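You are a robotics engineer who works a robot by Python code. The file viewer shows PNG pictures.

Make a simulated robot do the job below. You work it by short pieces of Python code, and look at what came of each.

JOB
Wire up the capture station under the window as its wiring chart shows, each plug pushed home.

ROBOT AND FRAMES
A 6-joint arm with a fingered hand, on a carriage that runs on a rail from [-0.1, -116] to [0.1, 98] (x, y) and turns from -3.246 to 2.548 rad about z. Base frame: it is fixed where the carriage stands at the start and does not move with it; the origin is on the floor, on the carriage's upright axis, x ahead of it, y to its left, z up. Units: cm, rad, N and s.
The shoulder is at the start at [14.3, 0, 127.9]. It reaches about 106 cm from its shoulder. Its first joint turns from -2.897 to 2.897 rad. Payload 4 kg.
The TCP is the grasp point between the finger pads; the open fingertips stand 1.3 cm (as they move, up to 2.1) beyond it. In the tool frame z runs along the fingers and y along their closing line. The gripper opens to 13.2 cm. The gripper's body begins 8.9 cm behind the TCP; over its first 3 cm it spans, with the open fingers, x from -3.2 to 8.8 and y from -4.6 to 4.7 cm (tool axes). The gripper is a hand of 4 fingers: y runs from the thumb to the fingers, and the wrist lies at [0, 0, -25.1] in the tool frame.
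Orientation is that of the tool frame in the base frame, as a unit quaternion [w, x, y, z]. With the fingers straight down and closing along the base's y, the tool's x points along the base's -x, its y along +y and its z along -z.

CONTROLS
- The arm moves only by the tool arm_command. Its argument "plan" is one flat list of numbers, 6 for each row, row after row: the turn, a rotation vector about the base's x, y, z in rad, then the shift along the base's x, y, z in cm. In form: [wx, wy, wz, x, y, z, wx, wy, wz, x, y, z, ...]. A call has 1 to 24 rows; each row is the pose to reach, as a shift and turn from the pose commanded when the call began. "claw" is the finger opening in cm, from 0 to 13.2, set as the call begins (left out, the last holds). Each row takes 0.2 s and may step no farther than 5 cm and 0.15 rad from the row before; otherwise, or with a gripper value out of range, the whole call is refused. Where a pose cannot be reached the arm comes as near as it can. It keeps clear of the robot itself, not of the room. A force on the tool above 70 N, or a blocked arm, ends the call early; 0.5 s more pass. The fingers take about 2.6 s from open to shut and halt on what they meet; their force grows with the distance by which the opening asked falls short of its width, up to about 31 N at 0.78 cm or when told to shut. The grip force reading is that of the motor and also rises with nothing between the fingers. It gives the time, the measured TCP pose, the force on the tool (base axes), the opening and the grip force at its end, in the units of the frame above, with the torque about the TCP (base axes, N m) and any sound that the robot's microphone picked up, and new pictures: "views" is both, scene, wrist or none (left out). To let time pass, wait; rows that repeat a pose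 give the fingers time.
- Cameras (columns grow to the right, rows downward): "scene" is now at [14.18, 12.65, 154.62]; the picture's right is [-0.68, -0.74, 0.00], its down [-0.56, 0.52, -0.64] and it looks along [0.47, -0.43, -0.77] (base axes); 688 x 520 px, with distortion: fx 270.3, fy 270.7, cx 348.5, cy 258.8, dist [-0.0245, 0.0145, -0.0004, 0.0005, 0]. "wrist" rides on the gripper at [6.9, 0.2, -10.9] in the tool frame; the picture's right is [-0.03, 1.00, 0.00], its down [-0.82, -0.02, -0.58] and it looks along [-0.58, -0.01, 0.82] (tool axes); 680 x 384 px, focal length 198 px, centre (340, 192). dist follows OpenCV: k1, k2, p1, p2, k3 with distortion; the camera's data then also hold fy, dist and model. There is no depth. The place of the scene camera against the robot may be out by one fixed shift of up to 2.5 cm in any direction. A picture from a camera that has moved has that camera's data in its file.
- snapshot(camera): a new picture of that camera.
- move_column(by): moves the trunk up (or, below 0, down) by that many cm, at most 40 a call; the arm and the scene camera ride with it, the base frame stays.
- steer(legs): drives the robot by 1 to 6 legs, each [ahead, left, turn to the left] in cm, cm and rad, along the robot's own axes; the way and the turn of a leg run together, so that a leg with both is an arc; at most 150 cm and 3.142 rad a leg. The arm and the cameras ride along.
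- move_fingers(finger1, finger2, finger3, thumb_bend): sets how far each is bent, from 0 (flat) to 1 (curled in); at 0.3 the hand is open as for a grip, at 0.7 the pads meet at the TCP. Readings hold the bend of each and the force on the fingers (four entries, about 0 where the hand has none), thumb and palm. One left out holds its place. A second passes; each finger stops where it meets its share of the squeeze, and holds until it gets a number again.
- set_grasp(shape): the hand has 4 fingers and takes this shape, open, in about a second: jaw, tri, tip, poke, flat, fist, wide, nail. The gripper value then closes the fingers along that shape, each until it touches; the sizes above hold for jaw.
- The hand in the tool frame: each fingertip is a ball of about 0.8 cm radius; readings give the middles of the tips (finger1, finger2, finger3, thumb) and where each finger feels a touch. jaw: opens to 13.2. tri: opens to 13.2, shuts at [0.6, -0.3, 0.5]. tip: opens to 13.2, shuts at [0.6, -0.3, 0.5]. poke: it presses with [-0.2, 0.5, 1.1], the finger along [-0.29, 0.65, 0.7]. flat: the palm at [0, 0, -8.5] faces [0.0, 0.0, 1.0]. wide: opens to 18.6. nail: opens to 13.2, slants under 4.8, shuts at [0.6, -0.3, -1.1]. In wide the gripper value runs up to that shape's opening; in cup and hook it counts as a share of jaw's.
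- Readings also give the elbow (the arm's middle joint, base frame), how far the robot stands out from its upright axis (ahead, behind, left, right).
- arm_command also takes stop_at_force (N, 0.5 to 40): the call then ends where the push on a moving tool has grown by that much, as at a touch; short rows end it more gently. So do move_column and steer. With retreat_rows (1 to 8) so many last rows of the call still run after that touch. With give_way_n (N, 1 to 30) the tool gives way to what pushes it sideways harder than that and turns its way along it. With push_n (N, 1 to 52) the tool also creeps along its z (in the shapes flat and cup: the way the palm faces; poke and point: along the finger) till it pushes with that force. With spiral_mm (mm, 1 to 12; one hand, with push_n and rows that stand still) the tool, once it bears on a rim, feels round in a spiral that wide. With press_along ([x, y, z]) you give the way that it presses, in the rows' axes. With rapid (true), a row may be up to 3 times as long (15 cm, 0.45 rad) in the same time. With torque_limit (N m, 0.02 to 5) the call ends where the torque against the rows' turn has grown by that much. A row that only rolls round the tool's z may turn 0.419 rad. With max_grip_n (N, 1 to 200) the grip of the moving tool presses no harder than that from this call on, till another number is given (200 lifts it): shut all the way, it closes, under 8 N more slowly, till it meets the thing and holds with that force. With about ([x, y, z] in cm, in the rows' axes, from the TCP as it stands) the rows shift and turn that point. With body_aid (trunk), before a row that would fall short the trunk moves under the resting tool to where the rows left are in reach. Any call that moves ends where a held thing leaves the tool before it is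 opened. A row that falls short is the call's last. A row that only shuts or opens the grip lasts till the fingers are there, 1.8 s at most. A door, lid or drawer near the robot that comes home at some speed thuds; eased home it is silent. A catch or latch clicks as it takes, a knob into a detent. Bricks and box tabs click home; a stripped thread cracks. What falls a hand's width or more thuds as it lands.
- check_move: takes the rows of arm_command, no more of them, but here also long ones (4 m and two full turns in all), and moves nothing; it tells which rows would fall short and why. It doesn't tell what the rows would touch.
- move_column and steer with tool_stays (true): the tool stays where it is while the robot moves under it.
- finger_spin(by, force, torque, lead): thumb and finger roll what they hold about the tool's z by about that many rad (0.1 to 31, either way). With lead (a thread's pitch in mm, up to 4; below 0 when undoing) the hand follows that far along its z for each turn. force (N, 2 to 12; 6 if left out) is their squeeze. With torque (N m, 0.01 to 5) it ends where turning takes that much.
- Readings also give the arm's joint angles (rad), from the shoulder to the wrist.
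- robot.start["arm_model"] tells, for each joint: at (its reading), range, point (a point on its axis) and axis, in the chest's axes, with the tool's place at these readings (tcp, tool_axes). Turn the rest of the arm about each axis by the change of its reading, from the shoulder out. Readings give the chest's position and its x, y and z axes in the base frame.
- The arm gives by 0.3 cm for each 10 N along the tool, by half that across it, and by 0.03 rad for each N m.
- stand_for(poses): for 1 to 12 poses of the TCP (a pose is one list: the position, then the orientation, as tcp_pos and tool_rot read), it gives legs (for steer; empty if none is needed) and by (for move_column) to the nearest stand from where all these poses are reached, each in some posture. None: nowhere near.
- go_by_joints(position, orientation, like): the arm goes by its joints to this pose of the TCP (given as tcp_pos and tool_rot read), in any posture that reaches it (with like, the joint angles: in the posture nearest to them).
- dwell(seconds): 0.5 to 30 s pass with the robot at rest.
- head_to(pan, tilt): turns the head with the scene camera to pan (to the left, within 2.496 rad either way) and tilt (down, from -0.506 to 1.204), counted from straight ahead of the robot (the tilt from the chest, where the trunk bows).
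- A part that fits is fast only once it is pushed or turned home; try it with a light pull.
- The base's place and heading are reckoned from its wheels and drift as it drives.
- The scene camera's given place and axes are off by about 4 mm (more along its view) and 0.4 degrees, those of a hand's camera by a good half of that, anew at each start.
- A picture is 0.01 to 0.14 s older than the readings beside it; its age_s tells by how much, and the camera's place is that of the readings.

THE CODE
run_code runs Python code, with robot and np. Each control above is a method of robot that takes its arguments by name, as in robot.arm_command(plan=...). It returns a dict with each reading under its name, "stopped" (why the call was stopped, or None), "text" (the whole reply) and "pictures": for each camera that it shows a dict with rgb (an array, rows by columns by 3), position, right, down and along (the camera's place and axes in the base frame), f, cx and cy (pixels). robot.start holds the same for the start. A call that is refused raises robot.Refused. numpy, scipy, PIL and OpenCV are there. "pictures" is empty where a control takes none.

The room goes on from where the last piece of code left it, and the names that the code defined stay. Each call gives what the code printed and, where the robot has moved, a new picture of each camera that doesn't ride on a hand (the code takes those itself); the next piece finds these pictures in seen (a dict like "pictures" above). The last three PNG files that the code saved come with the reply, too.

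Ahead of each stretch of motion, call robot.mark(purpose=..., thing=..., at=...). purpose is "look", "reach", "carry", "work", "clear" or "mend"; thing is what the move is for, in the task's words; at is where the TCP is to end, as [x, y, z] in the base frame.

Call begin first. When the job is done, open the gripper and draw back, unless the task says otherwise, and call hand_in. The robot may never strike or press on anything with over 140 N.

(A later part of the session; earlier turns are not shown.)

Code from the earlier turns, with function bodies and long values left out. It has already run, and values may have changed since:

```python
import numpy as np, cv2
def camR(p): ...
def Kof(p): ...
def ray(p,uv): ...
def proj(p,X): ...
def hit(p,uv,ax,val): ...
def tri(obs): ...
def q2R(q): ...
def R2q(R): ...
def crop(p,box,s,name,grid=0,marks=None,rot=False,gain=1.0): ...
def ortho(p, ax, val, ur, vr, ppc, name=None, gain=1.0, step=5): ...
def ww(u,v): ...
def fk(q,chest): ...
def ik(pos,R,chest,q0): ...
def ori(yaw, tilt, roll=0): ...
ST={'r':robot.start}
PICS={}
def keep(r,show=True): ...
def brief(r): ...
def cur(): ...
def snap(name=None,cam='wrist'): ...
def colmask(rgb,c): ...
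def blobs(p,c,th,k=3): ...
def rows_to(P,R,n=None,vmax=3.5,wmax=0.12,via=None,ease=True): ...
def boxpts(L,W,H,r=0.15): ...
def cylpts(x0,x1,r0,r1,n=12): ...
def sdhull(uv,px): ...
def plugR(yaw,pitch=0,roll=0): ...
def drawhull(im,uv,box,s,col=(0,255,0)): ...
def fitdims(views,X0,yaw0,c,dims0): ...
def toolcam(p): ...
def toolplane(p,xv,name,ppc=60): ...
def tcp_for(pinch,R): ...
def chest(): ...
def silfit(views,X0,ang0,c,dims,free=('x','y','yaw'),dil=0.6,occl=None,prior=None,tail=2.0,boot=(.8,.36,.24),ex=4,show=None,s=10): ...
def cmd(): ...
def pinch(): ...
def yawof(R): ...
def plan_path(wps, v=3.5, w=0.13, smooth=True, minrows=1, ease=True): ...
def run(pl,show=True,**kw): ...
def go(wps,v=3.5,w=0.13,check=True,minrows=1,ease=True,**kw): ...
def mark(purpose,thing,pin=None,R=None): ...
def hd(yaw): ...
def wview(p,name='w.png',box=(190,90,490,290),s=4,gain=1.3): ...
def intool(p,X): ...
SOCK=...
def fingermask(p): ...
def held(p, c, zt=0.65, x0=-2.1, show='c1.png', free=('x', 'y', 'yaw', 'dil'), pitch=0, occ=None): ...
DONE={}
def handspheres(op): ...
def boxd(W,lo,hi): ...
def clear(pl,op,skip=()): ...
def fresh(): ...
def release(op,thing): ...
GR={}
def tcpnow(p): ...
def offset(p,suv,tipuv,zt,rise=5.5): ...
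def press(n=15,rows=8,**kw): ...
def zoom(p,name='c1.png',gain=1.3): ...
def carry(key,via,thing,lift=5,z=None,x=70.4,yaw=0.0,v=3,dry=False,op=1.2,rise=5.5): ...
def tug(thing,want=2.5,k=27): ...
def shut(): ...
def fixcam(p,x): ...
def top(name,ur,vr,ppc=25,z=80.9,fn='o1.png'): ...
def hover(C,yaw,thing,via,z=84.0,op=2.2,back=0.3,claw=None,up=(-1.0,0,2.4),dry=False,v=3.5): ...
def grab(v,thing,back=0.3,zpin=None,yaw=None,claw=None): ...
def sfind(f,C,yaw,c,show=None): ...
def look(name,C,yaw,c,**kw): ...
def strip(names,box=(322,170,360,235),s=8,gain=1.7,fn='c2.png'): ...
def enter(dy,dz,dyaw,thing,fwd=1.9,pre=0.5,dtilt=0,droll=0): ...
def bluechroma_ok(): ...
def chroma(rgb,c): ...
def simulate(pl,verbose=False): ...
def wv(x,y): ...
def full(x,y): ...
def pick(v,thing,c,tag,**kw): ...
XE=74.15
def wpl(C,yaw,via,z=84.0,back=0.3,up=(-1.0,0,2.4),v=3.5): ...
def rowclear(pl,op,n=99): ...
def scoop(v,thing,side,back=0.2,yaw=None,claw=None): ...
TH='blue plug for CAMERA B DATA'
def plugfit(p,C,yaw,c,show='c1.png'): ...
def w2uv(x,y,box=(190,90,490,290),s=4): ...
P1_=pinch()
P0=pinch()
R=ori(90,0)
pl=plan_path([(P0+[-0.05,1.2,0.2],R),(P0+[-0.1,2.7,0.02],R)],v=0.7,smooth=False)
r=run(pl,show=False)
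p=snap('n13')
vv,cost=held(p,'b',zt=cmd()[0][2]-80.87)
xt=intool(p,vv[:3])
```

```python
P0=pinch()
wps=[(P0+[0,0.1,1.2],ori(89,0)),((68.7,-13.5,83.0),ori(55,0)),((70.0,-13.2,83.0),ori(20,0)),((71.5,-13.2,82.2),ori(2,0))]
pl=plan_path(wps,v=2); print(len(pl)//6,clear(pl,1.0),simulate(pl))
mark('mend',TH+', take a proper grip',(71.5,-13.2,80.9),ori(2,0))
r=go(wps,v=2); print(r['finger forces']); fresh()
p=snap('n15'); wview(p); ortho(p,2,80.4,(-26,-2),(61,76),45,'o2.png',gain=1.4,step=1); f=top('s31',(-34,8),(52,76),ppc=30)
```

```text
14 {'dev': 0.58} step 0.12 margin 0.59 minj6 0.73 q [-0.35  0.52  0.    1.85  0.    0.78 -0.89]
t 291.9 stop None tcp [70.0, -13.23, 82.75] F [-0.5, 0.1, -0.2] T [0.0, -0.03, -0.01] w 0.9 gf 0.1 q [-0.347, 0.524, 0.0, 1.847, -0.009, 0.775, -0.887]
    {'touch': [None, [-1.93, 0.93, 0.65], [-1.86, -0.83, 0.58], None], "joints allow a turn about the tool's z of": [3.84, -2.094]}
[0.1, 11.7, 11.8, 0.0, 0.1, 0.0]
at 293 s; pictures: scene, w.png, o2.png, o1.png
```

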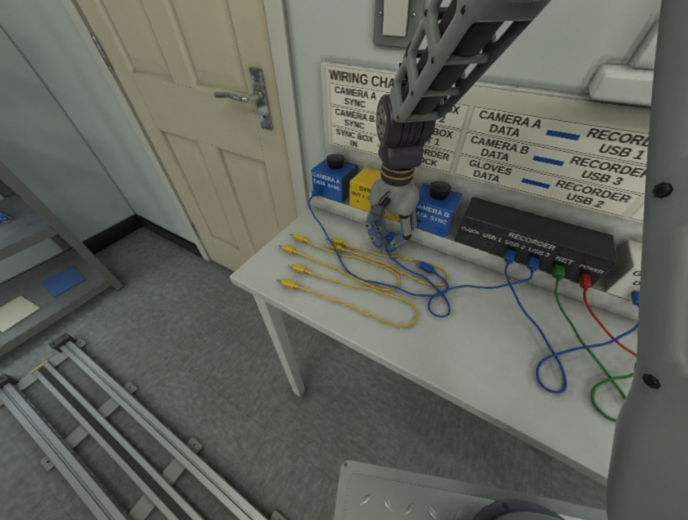

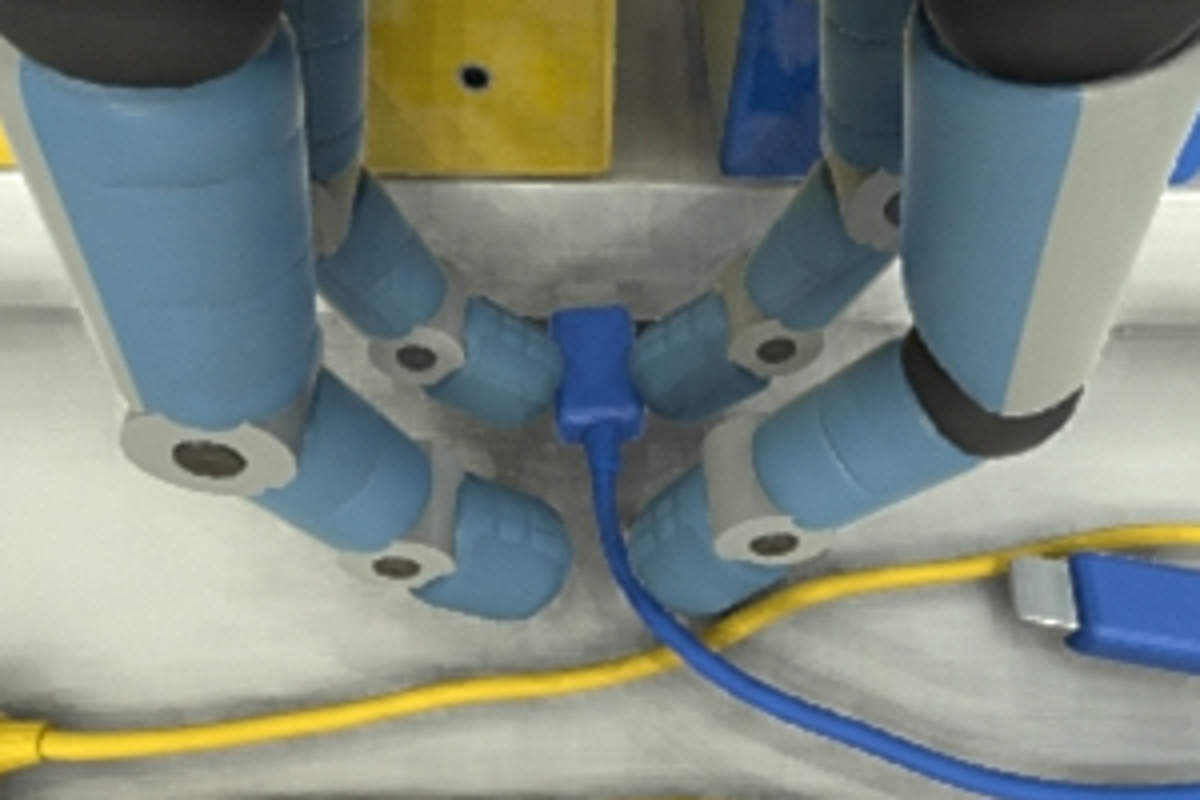

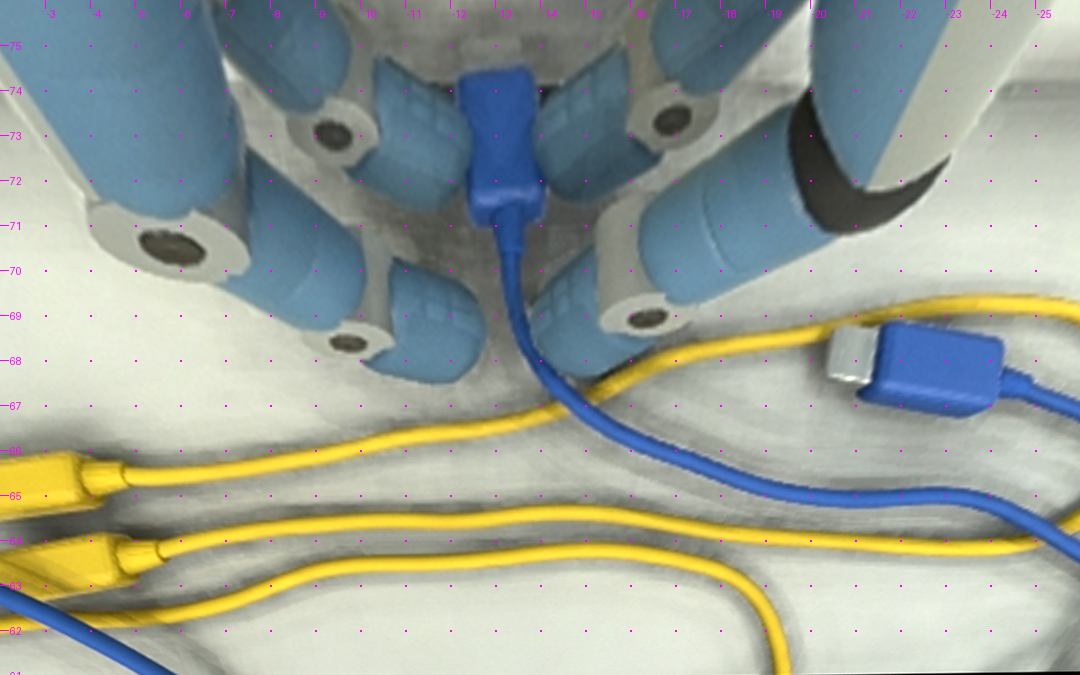

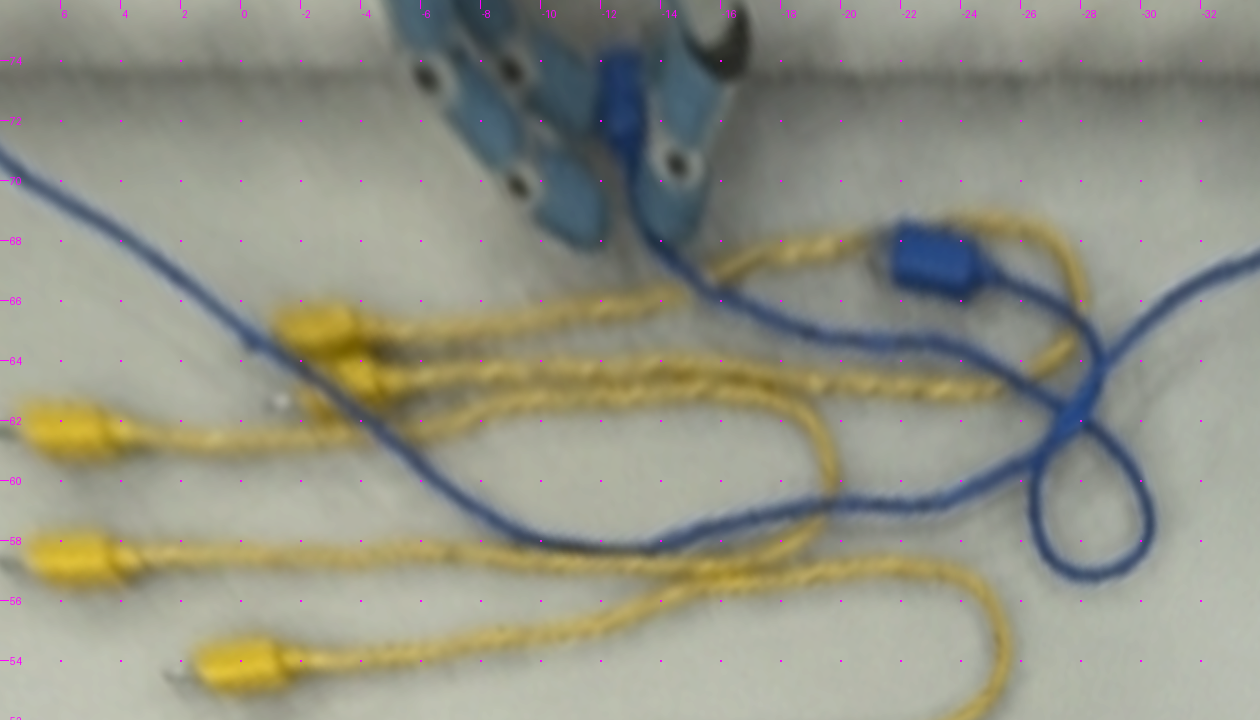

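```python
R=ori(3,0)
pl=plan_path([((71.8,-11.9,81.6),R),((71.8,-11.8,80.7),R)],v=0.45,ease=False,smooth=False); print(clear(pl,2.0))
r=run(pl,stop_at_force=3,show=False); print(r['tcp_pos'],r['ft_force'],r['stopped'],r['finger forces']); fresh()
z=pinch()[2]
r=run([0,0,0,0,0,0]*2+[0,0,0,-0.25,0,min(0,80.88-z)*0.5,0,0,0,-0.45,0,min(0,80.88-z)],claw=2.05,show=False); print(r['tcp_pos'],r['ft_force'],r['stopped']); fresh(); print(pinch())
p=snap('n16'); vv,cost=held(p,'b',zt=cmd()[0][2]-80.87); xt=intool(p,vv[:3]); print(vv.round(2),xt.round(2),cost); wview(p)
```

```text
{'dev': 0.54}
[69.81, -11.76, 81.57] [-0.3, -0.6, 1.0] stopped in row 6: the force on the tool changed by as much as was asked; the commanded pose now lies on the row's line, as far along as the tool got [0.0, 16.4, 16.6, 0.1, 0.1, 0.0]
[69.51, -11.82, 81.47] [0.7, -0.2, -0.1] None
[ 71.29096252 -11.70872045  80.91951032]
[ 71.21 -11.68  80.92   6.19   0.     0.     2.4    1.55   1.1    0.36] [-1.79  0.01  0.65] 2.5558529194220965
at 297 s; pictures: scene, c1.png, w.png
```

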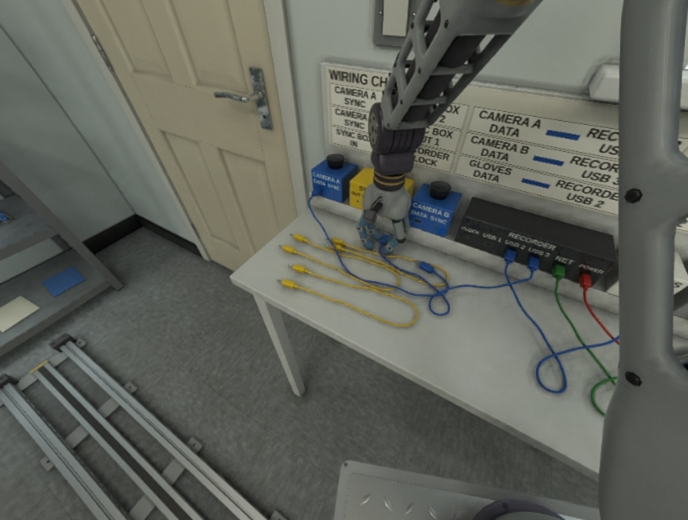

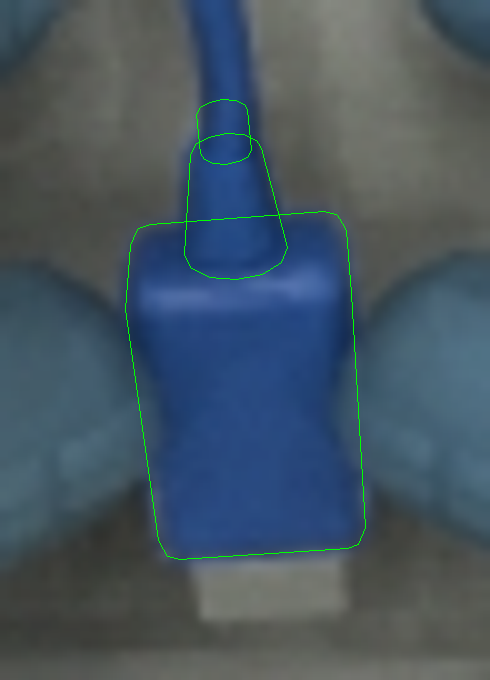

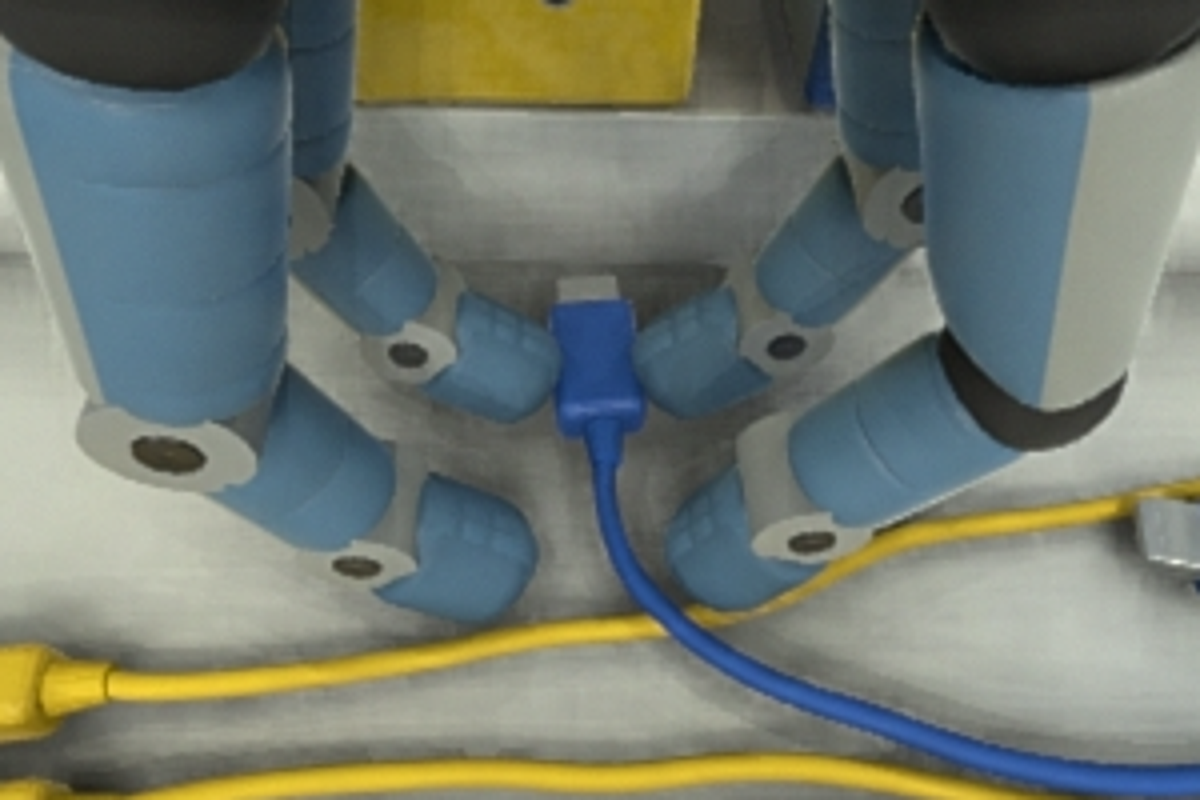

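```python
print(ST['r']['text'][:900])
p=snap('n17'); wview(p)
```

```text
time_s: 296.7
tcp_pos: [69.51, -11.82, 81.47]
tool_rot: [-0.001, -0.025, 1.0, 0.001]
ft_force: [0.7, -0.2, -0.1]
ft_torque: [0.02, -0.02, 0.01]
gripper_width: 1.98
gripper_force: 0.1
shape: tip
bend: [0.64, 0.67, 0.67, 0.64]
finger forces: [0.2, 6.7, 6.8, 0.1, 0.0, 0.1]
fingertips: [[1.78, 1.75, 0.47], [-1.78, 1.39, 0.44], [-1.84, -1.35, 0.34], [1.73, -1.82, 0.51]]
touch: [-, [-1.89, 0.88, 0.37], [-1.85, -0.95, 0.39], -]
joint angles: [-0.37, 0.55, 0.0, 1.838, 0.002, 0.754, -0.885]
elbow: [48.2, -31.02, 131.22]
joints allow a turn about the tool's z of: [3.84, -2.094]
trunk travel left (down, up): [-28.7, 34.2]
robot x, y, heading: [-0.05, -59.7, 0.367]
stands out: [88.1, 40.8, 173.2, 78.7]
chest position: [29.17, -48.44, 97.14]
chest axes: [[0.933, 0.36, 0.0], [-0.36, 0.933, 0.0], [0.0, 0.0, 1.0]]
head pan, tilt: [0.148, 0.798]
at 297 s; pictures: w.png
```

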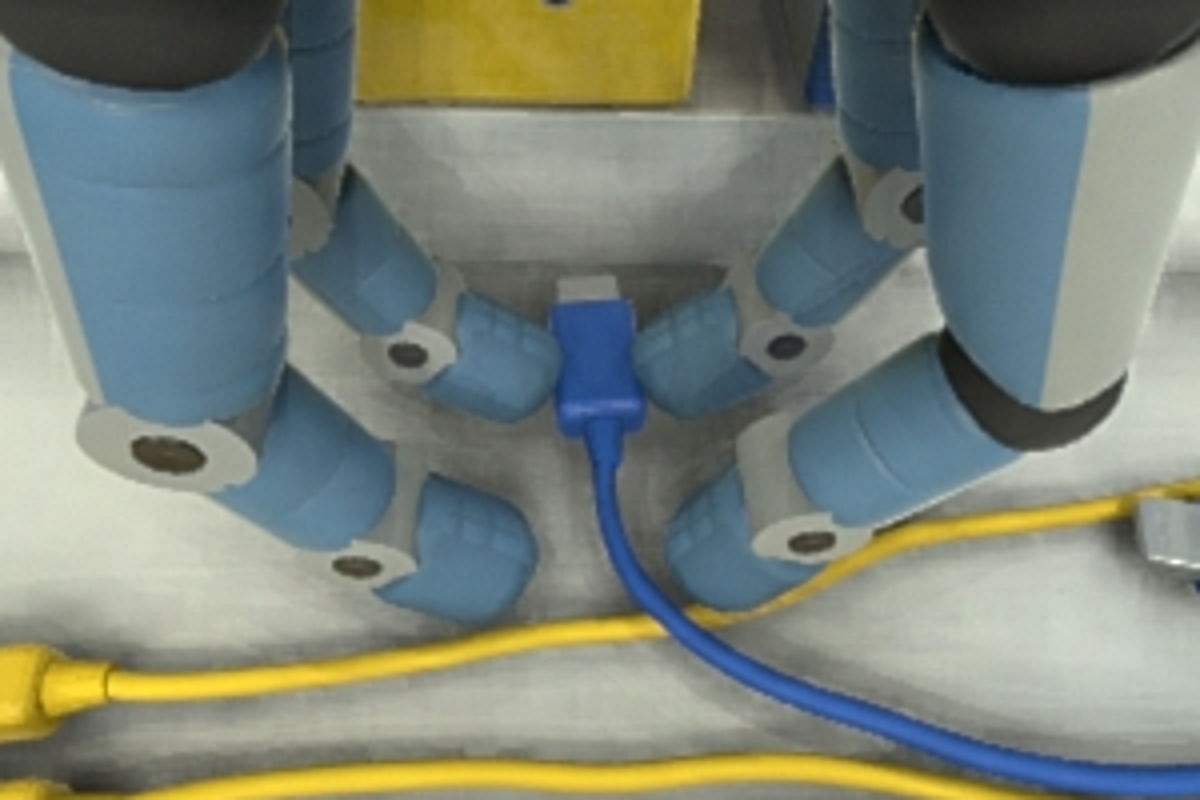

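```python
r=run([0,0,0,0,0,0]*2,claw=2.6,show=False); print(r['finger forces'],r['fingertips'],r['stopped'])
if max(r['finger forces'][1:3])<0.6:
    p=snap('n17'); vv,cost=held(p,'b',zt=cmd()[0][2]-80.87); xt=intool(p,vv[:3]); print(vv.round(2),xt.round(2),cost)
    d=np.clip(2.05+xt[0],0,0.6); R=ori(yawof(cmd()[1])+np.clip(vv[3]-yawof(p['R']),-3,4),0); P0=pinch()
    r=run(plan_path([(P0+[-d,0.05,0],R)],v=0.2,ease=False,smooth=False),show=False); print(r['tcp_pos'],r['ft_force'])
    r=shut(); p=snap('n18'); vv,cost=held(p,'b',zt=GR['z']-80.87); print('held',vv.round(2),intool(p,vv[:3]).round(2),'rel yaw',round(vv[3]-yawof(p['R']),1),cost); zoom(p,'c2.png')
```

```text
[0.2, 0.1, 0.2, 0.1, 0.1, 0.1] [[1.84, 2.1, 0.51], [-1.75, 1.71, 0.33], [-1.77, -1.68, 0.41], [1.78, -2.1, 0.49]] None
[ 71.27 -11.57  80.92  16.84   0.     0.     2.4    1.55   1.1    0.29] [-1.85  0.11  0.65] 3.7735142371928476
[69.33, -11.82, 81.46] [0.7, 0.2, 2.2]
shut: tcp [ 69.23 -11.92  81.47] F [-0.2, -0.7, 3.8] forces [0.0, 27.7, 28.4, 0.0, 0.0, 0.0] touch [None, [-1.76, 0.79, 0.34], [-1.84, -0.87, 0.39], None] tips [[-1.81, 1.32, 0.38], [-1.79, -1.23, 0.42]]
held [ 71.02 -11.71  80.82   6.46   0.     0.     2.4    1.55   1.1    0.3 ] [-1.83 -0.    0.6 ] rel yaw -0.4 2.0038205542096237
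at 302 s; pictures: scene, c1.png, c2.png
```

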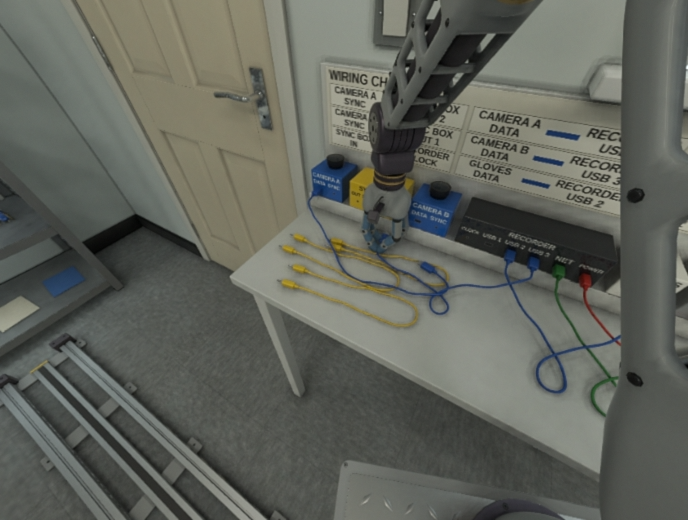

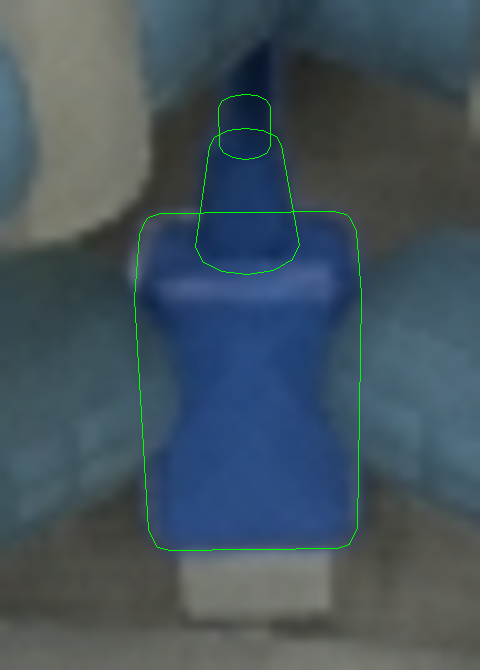

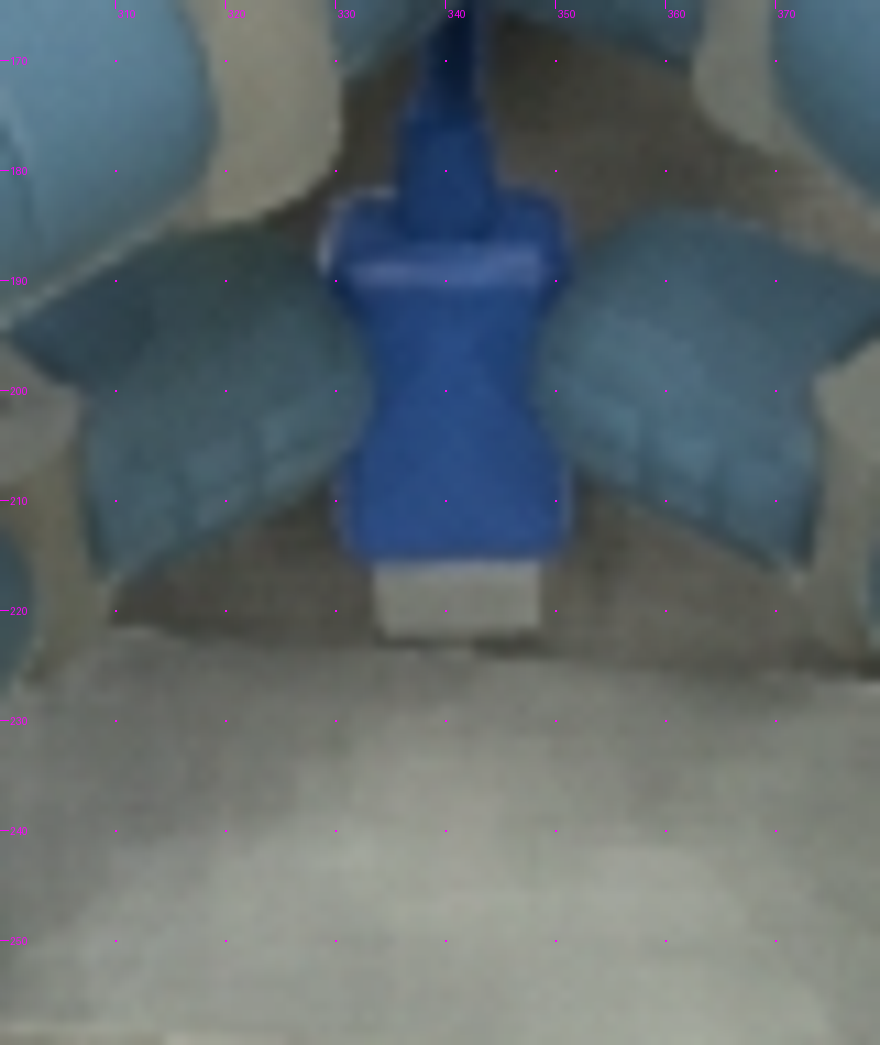

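```python
P0=pinch(); SOCK['Bdata']=-17.6; SOCK['Bsync']=-21.6
wps=[(P0+[-0.3,-0.3,1.8],ori(6,0)),((69.9,-16.0,85.7),ori(2,2)),((70.4,-17.6,86.28),ori(0.4,2.5))]
pl=plan_path(wps,v=2.2); print(len(pl)//6,clear(pl,1.2),simulate(pl))
mark('carry',TH,(73.0,-17.6,86.28),ori(0.4,2.5))
r=go(wps,v=2.2); fresh(); print(pinch())
p=snap('n19'); zoom(p,'c1.png'); wview(p,box=(140,60,540,384),s=2)
```

```text
5 {} step 0.05 margin 0.60 minj6 0.77 q [-0.31  0.38  0.    1.96 -0.04  0.77 -0.87]
t 302.9 stop None tcp [68.39, -17.68, 86.92] F [0.2, 0.1, -1.4] T [0.04, 0.01, 0.01] w 0.0 gf 31.3 q [-0.309, 0.37, 0.0, 1.97, -0.038, 0.764, -0.869]
    {'touch': [None, [-1.81, 0.75, 0.38], [-1.76, -0.92, 0.41], None], "joints allow a turn about the tool's z of": [3.84, -2.094]}
[ 70.21172913 -17.71643489  86.34335161]
at 303 s; pictures: scene, c1.png, w.png
```

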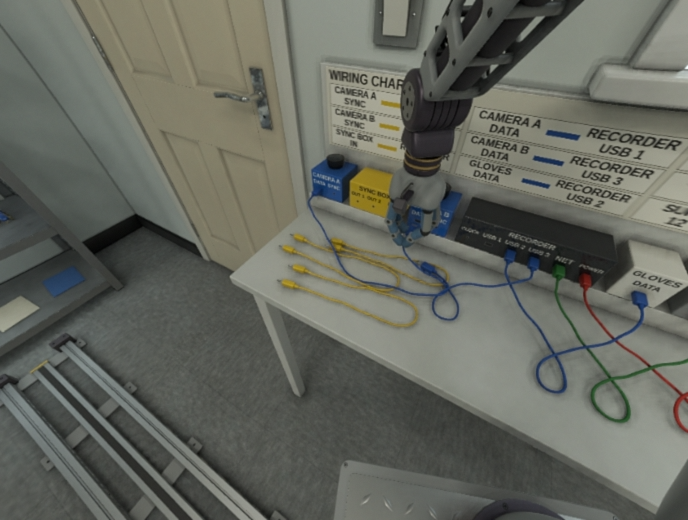

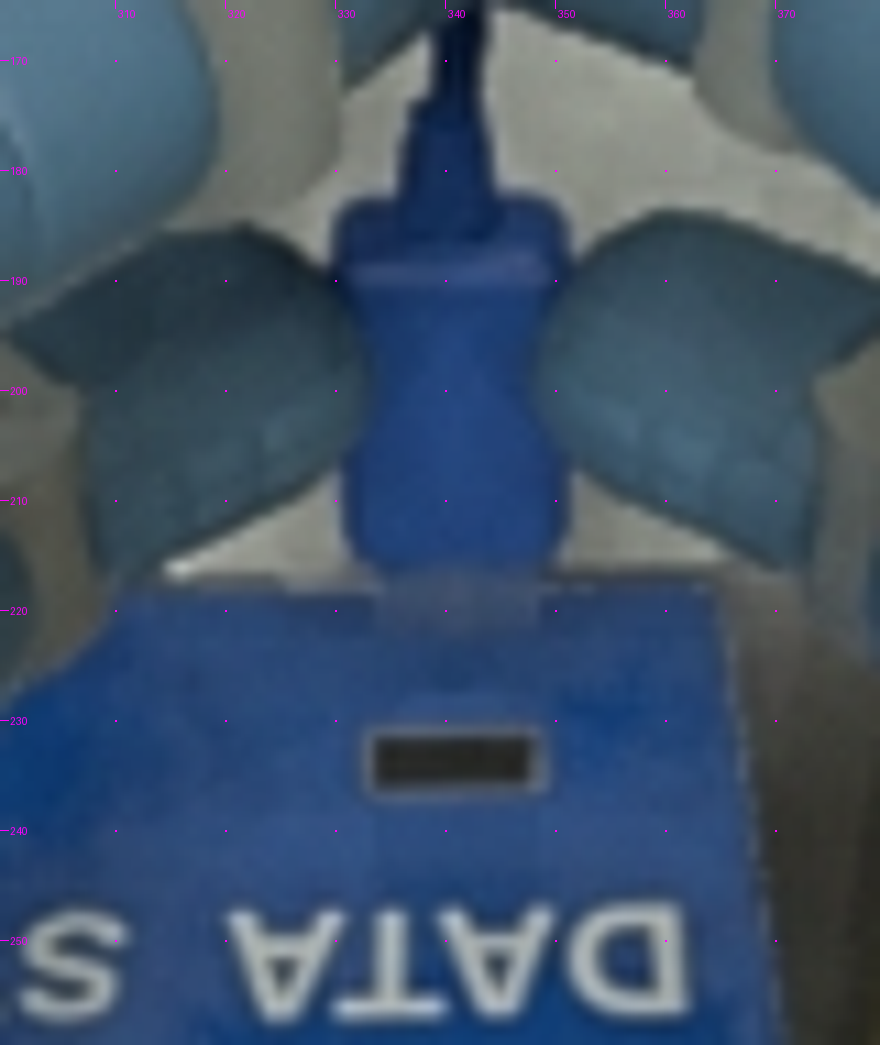

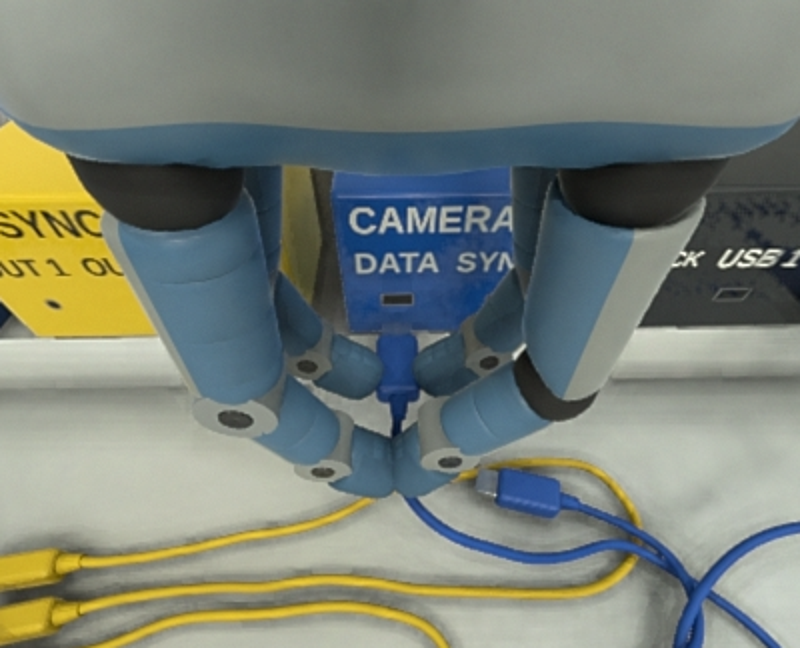

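```python
dy,dzv,dzk=offset(p,(340.8,233.8),(341.1,222),0.07,rise=5.3)
S=hit(p,(340.8,233.8),0,XE); T=tcpnow(p)+p['R'].apply([-3.85,0,0.6]); print(S,T)
def w2(x,y): return (540-x/2,384-y/2)
print('out1',hit(p,w2(54,304),0,XE),'usb1',hit(p,w2(731,295),0,XE))
dz=float(np.clip(0.5*(dzv+dzk),-0.2,0.2))
r=enter(dy,dz,0,'blue plug into CAMERA B DATA',fwd=2.2,pre=0.8)
p=snap('n20'); zoom(p,'c1.png'); print(tcpnow(p))
```

```text
socket [ 74.15 -17.82  86.19] tip [ 72.47 -17.76  86.42] dy -0.06 dz vis -0.23 dz kin -0.09
[ 74.15       -17.81866293  86.19251795] [ 72.22975858 -17.70344768  86.43219624]
out1 [74.15       -3.30610182 86.27814637] usb1 [ 74.15       -32.1814055   86.21431579]
enter: tcp [69.94, -17.7, 86.43] F [-2.6, -0.5, -0.1] stop True None
[ 69.93714731 -17.66568571  86.52245724]
at 305 s; pictures: scene, c1.png
```

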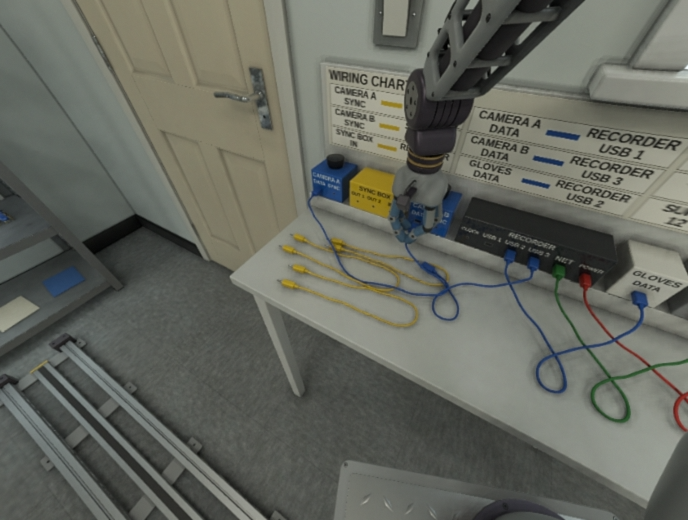

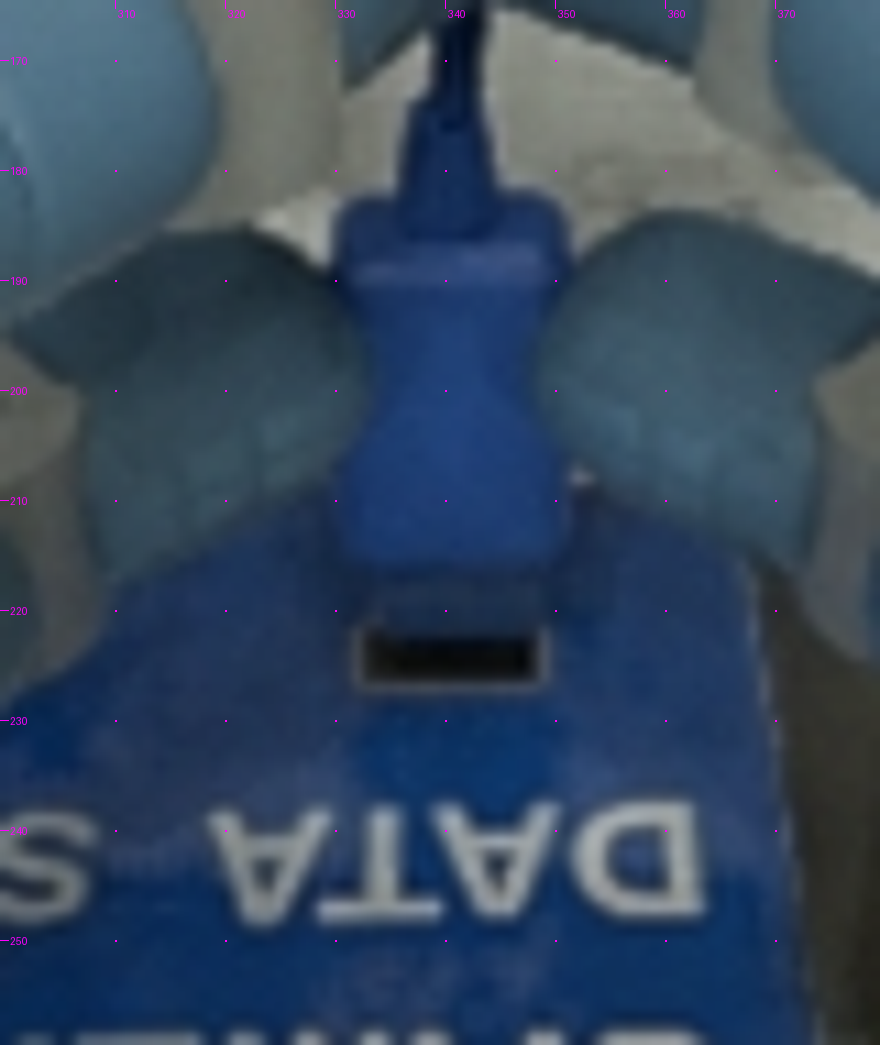

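```python
r=enter(-0.05,0.33,0,'blue plug into CAMERA B DATA',fwd=0.55,pre=-0.2)
p=snap('n21'); zoom(p,'c1.png'); print(tcpnow(p))
```

```text
enter: tcp [70.45, -17.79, 86.83] F [-0.4, 0.7, -0.2] stop True None
[ 70.37214731 -17.75568571  86.87745724]
at 307 s; pictures: scene, c1.png
```

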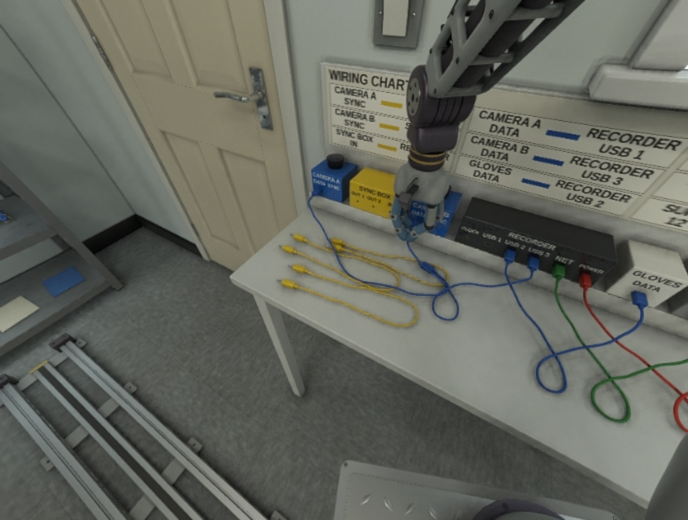

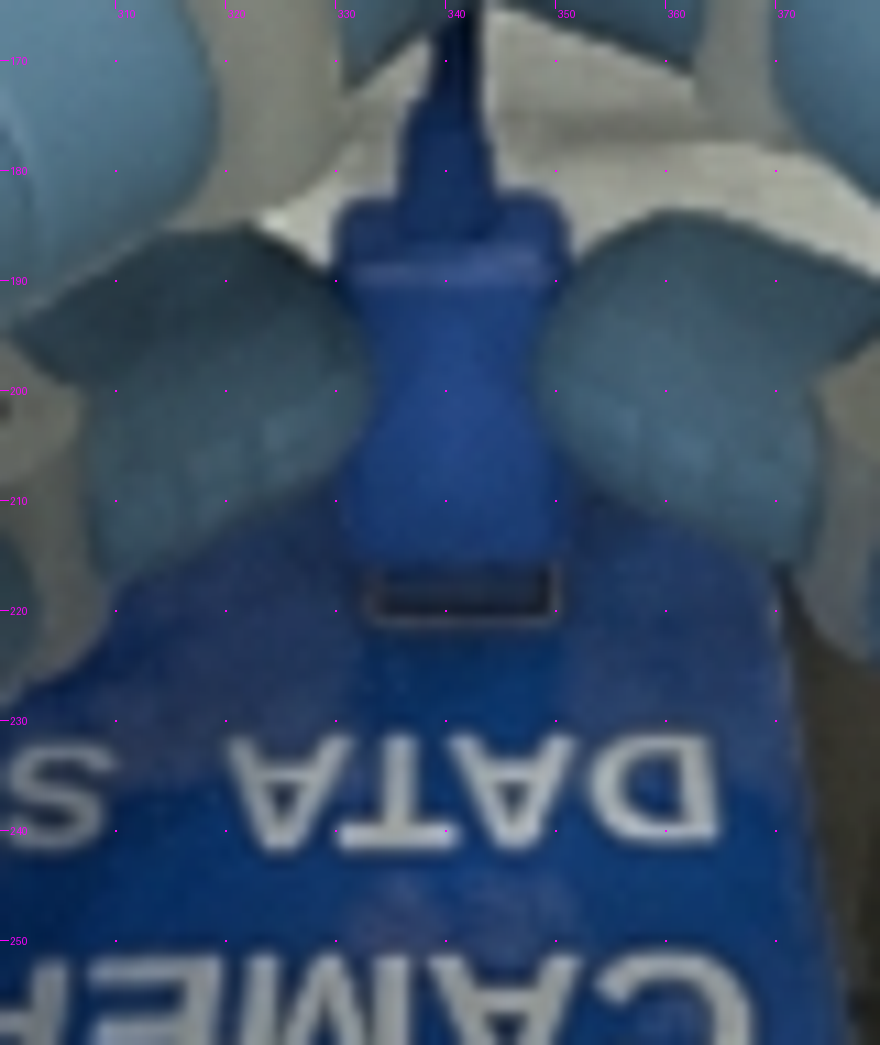

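```python
r=press(n=17,rows=10); print(r.get('touch'))
p=snap('n22'); zoom(p,'c1.png')
if r.get('heard') and 'snap' in str(r.get('heard')):
    tug('blue plug in CAMERA B DATA'); DONE['Bdata']=1
```

```text
press: tcp [71.04, -17.83, 86.98] F [-14.9, 1.9, 3.1] stop None heard snap [0.0, 29.8, 28.3, 0.1, 0.0, 0.0]
[None, [-1.84, 1.0, 0.44], [-1.8, -0.79, 0.38], None]
pull: tcp [70.83, -17.8, 87.04] F 1.45 [1.45, 1.69, 0.42] heard None
at 310 s; pictures: scene, c1.png
```

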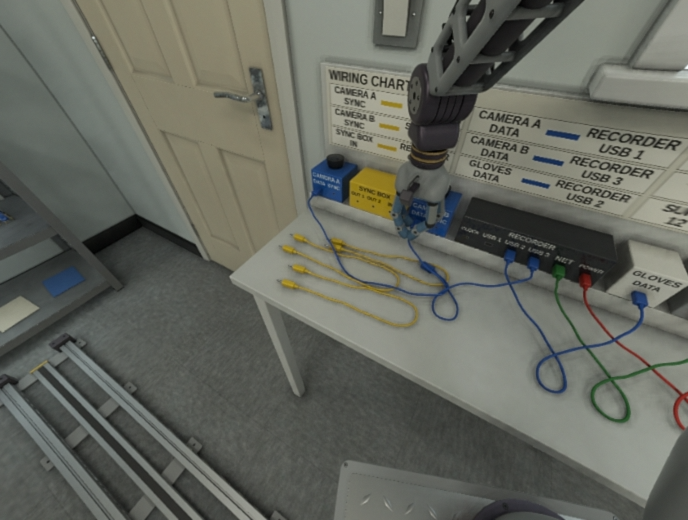

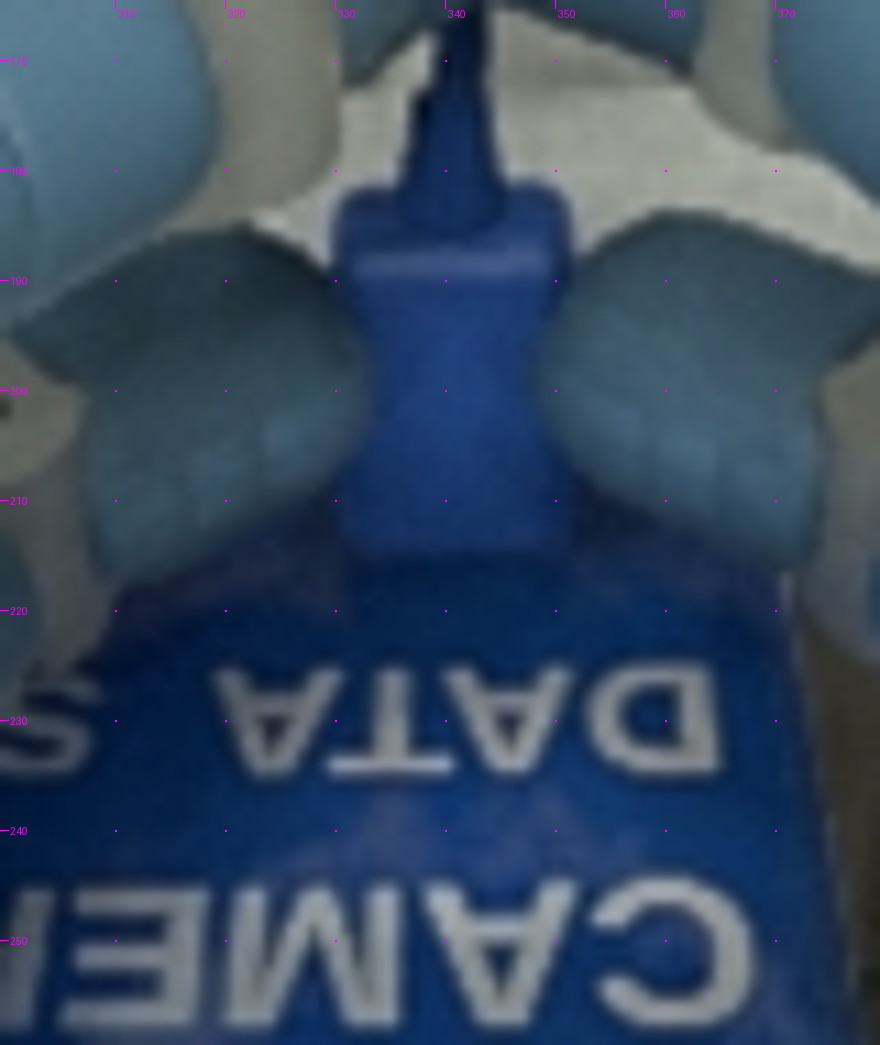

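```python
r=release(2.3,'blue plug in CAMERA B DATA'); fresh(); print(ST['r']['finger forces'])
p=snap('q0'); ortho(p,2,80.6,(-38,-10),(60,76),45,'o2.png',gain=1.4,step=1); f=top('s32',(-44,8),(52,76),ppc=25)
v3=plugfit(p,(67.7,-22.8),75,'b')
```

```text
released 2.37 [-0.2, -0.8, 0.0] None
[0.0, 0.0, 0.1, 0.0, 0.1, 0.0]
plug [ 67.78 -23.2   80.75  75.42] 27.4
at 311 s; pictures: scene, o2.png, o1.png, c1.png
```

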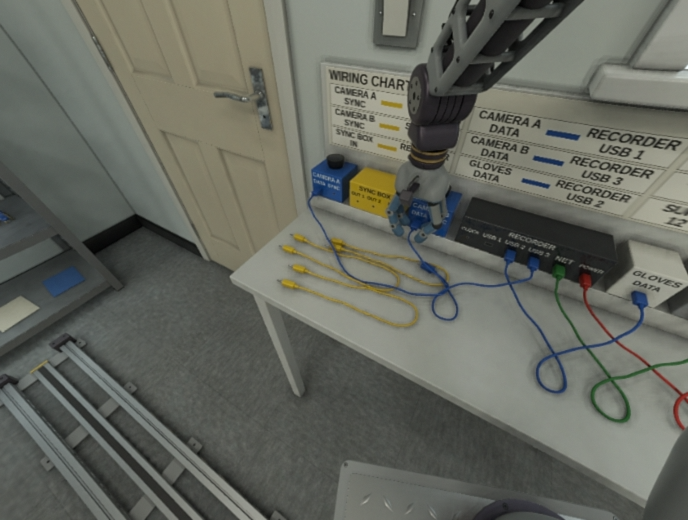

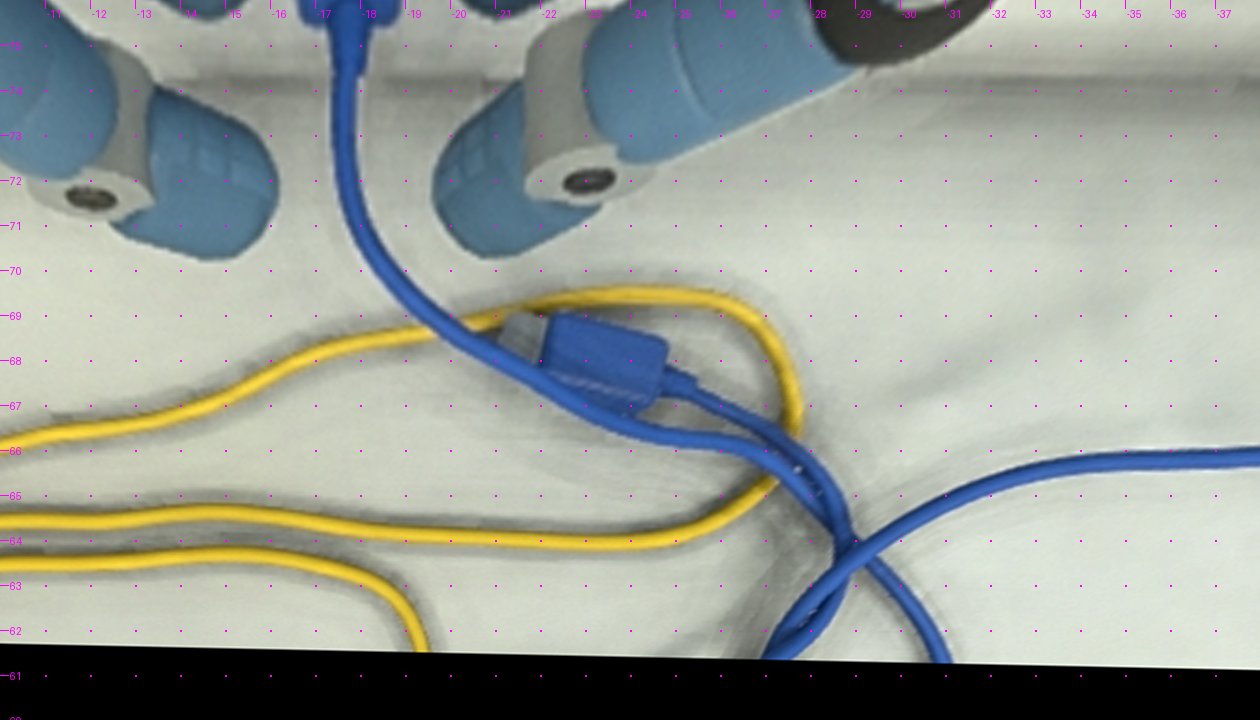

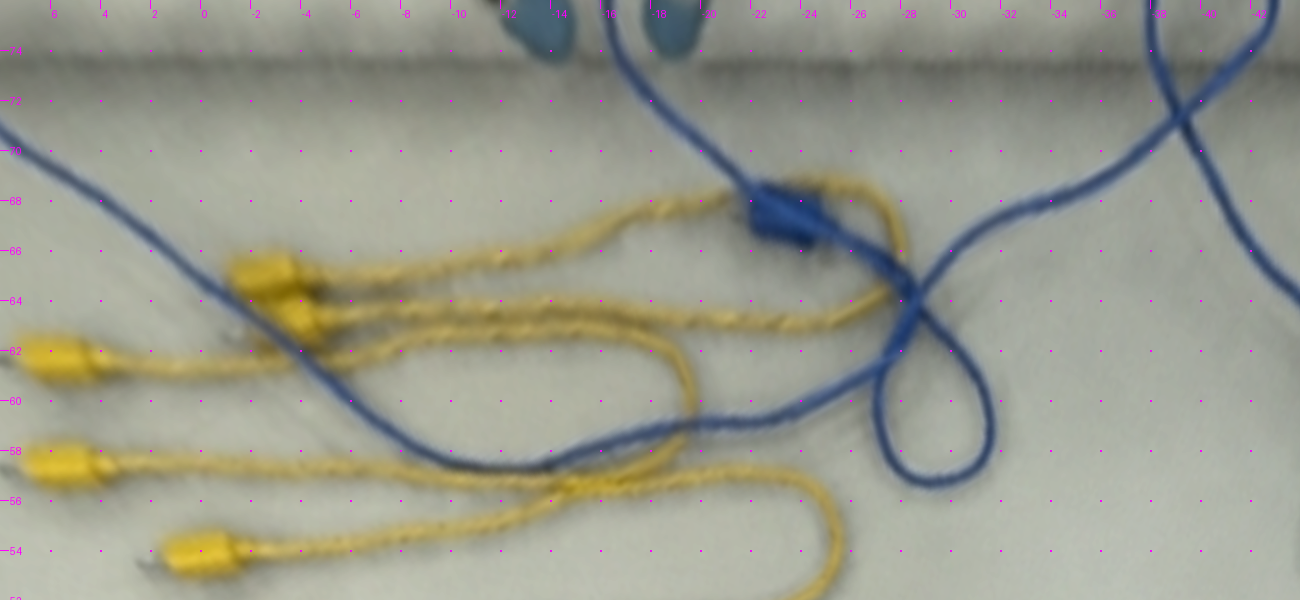

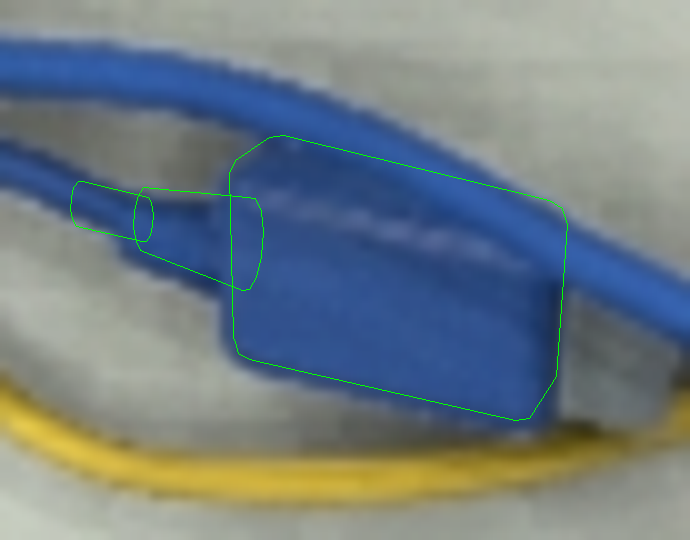

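```python
TH='blue plug for USB 1'
R=ori(75,-12); print('rear pair rises',(R.apply([1.8,0,.5])-R.apply([-1.83,0,.5]))[2])
P0=pinch(); C=np.array([67.95,-23.15])
wps=[(P0+[-0.9,0,2.2],ori(0,2)),(P0+[-2.6,-1.3,3.4],ori(6,0)),((68.3,-22.6,89.0),ori(50,-7)),((68.15,-23.4,86.6),ori(75,-12)),((68.15,-23.4,84.7),R)]
pl=plan_path(wps,v=3); print(len(pl)//6,clear(pl,2.3),simulate(pl))
cl=clear(pl,2.3)
if min(cl.values())>0.1:
    mark('reach',TH,(67.1,-23.0,81.0),R)
    r=go(wps,v=3); v=look('q1',C,75,'b'); ortho(PICS['q1'],2,80.6,(-34,-14),(60,75),50,'o2.png',gain=1.4,step=1)
```

```text
rear pair rises 0.7547194376684665
13 {'dev': 0.37, 'Bdata': 0.19} step 0.14 margin 0.59 minj6 0.83 q [-0.25  0.4   0.    1.98 -0.17  0.93 -2.15]
t 314.4 stop None tcp [67.76, -25.11, 85.43] F [0.0, -0.3, -0.2] T [-0.03, -0.02, 0.02] w 2.3 gf 0.1 q [-0.244, 0.4, 0.0, 1.988, -0.164, 0.923, -2.164]
    {"joints allow a turn about the tool's z of": [5.061, -0.873]}
plug [ 67.76 -23.63  80.75  73.73   0.     0.     2.4    1.55   1.1    0.62] 2.7
at 314 s; pictures: scene, w.png, c1.png, o2.png
```

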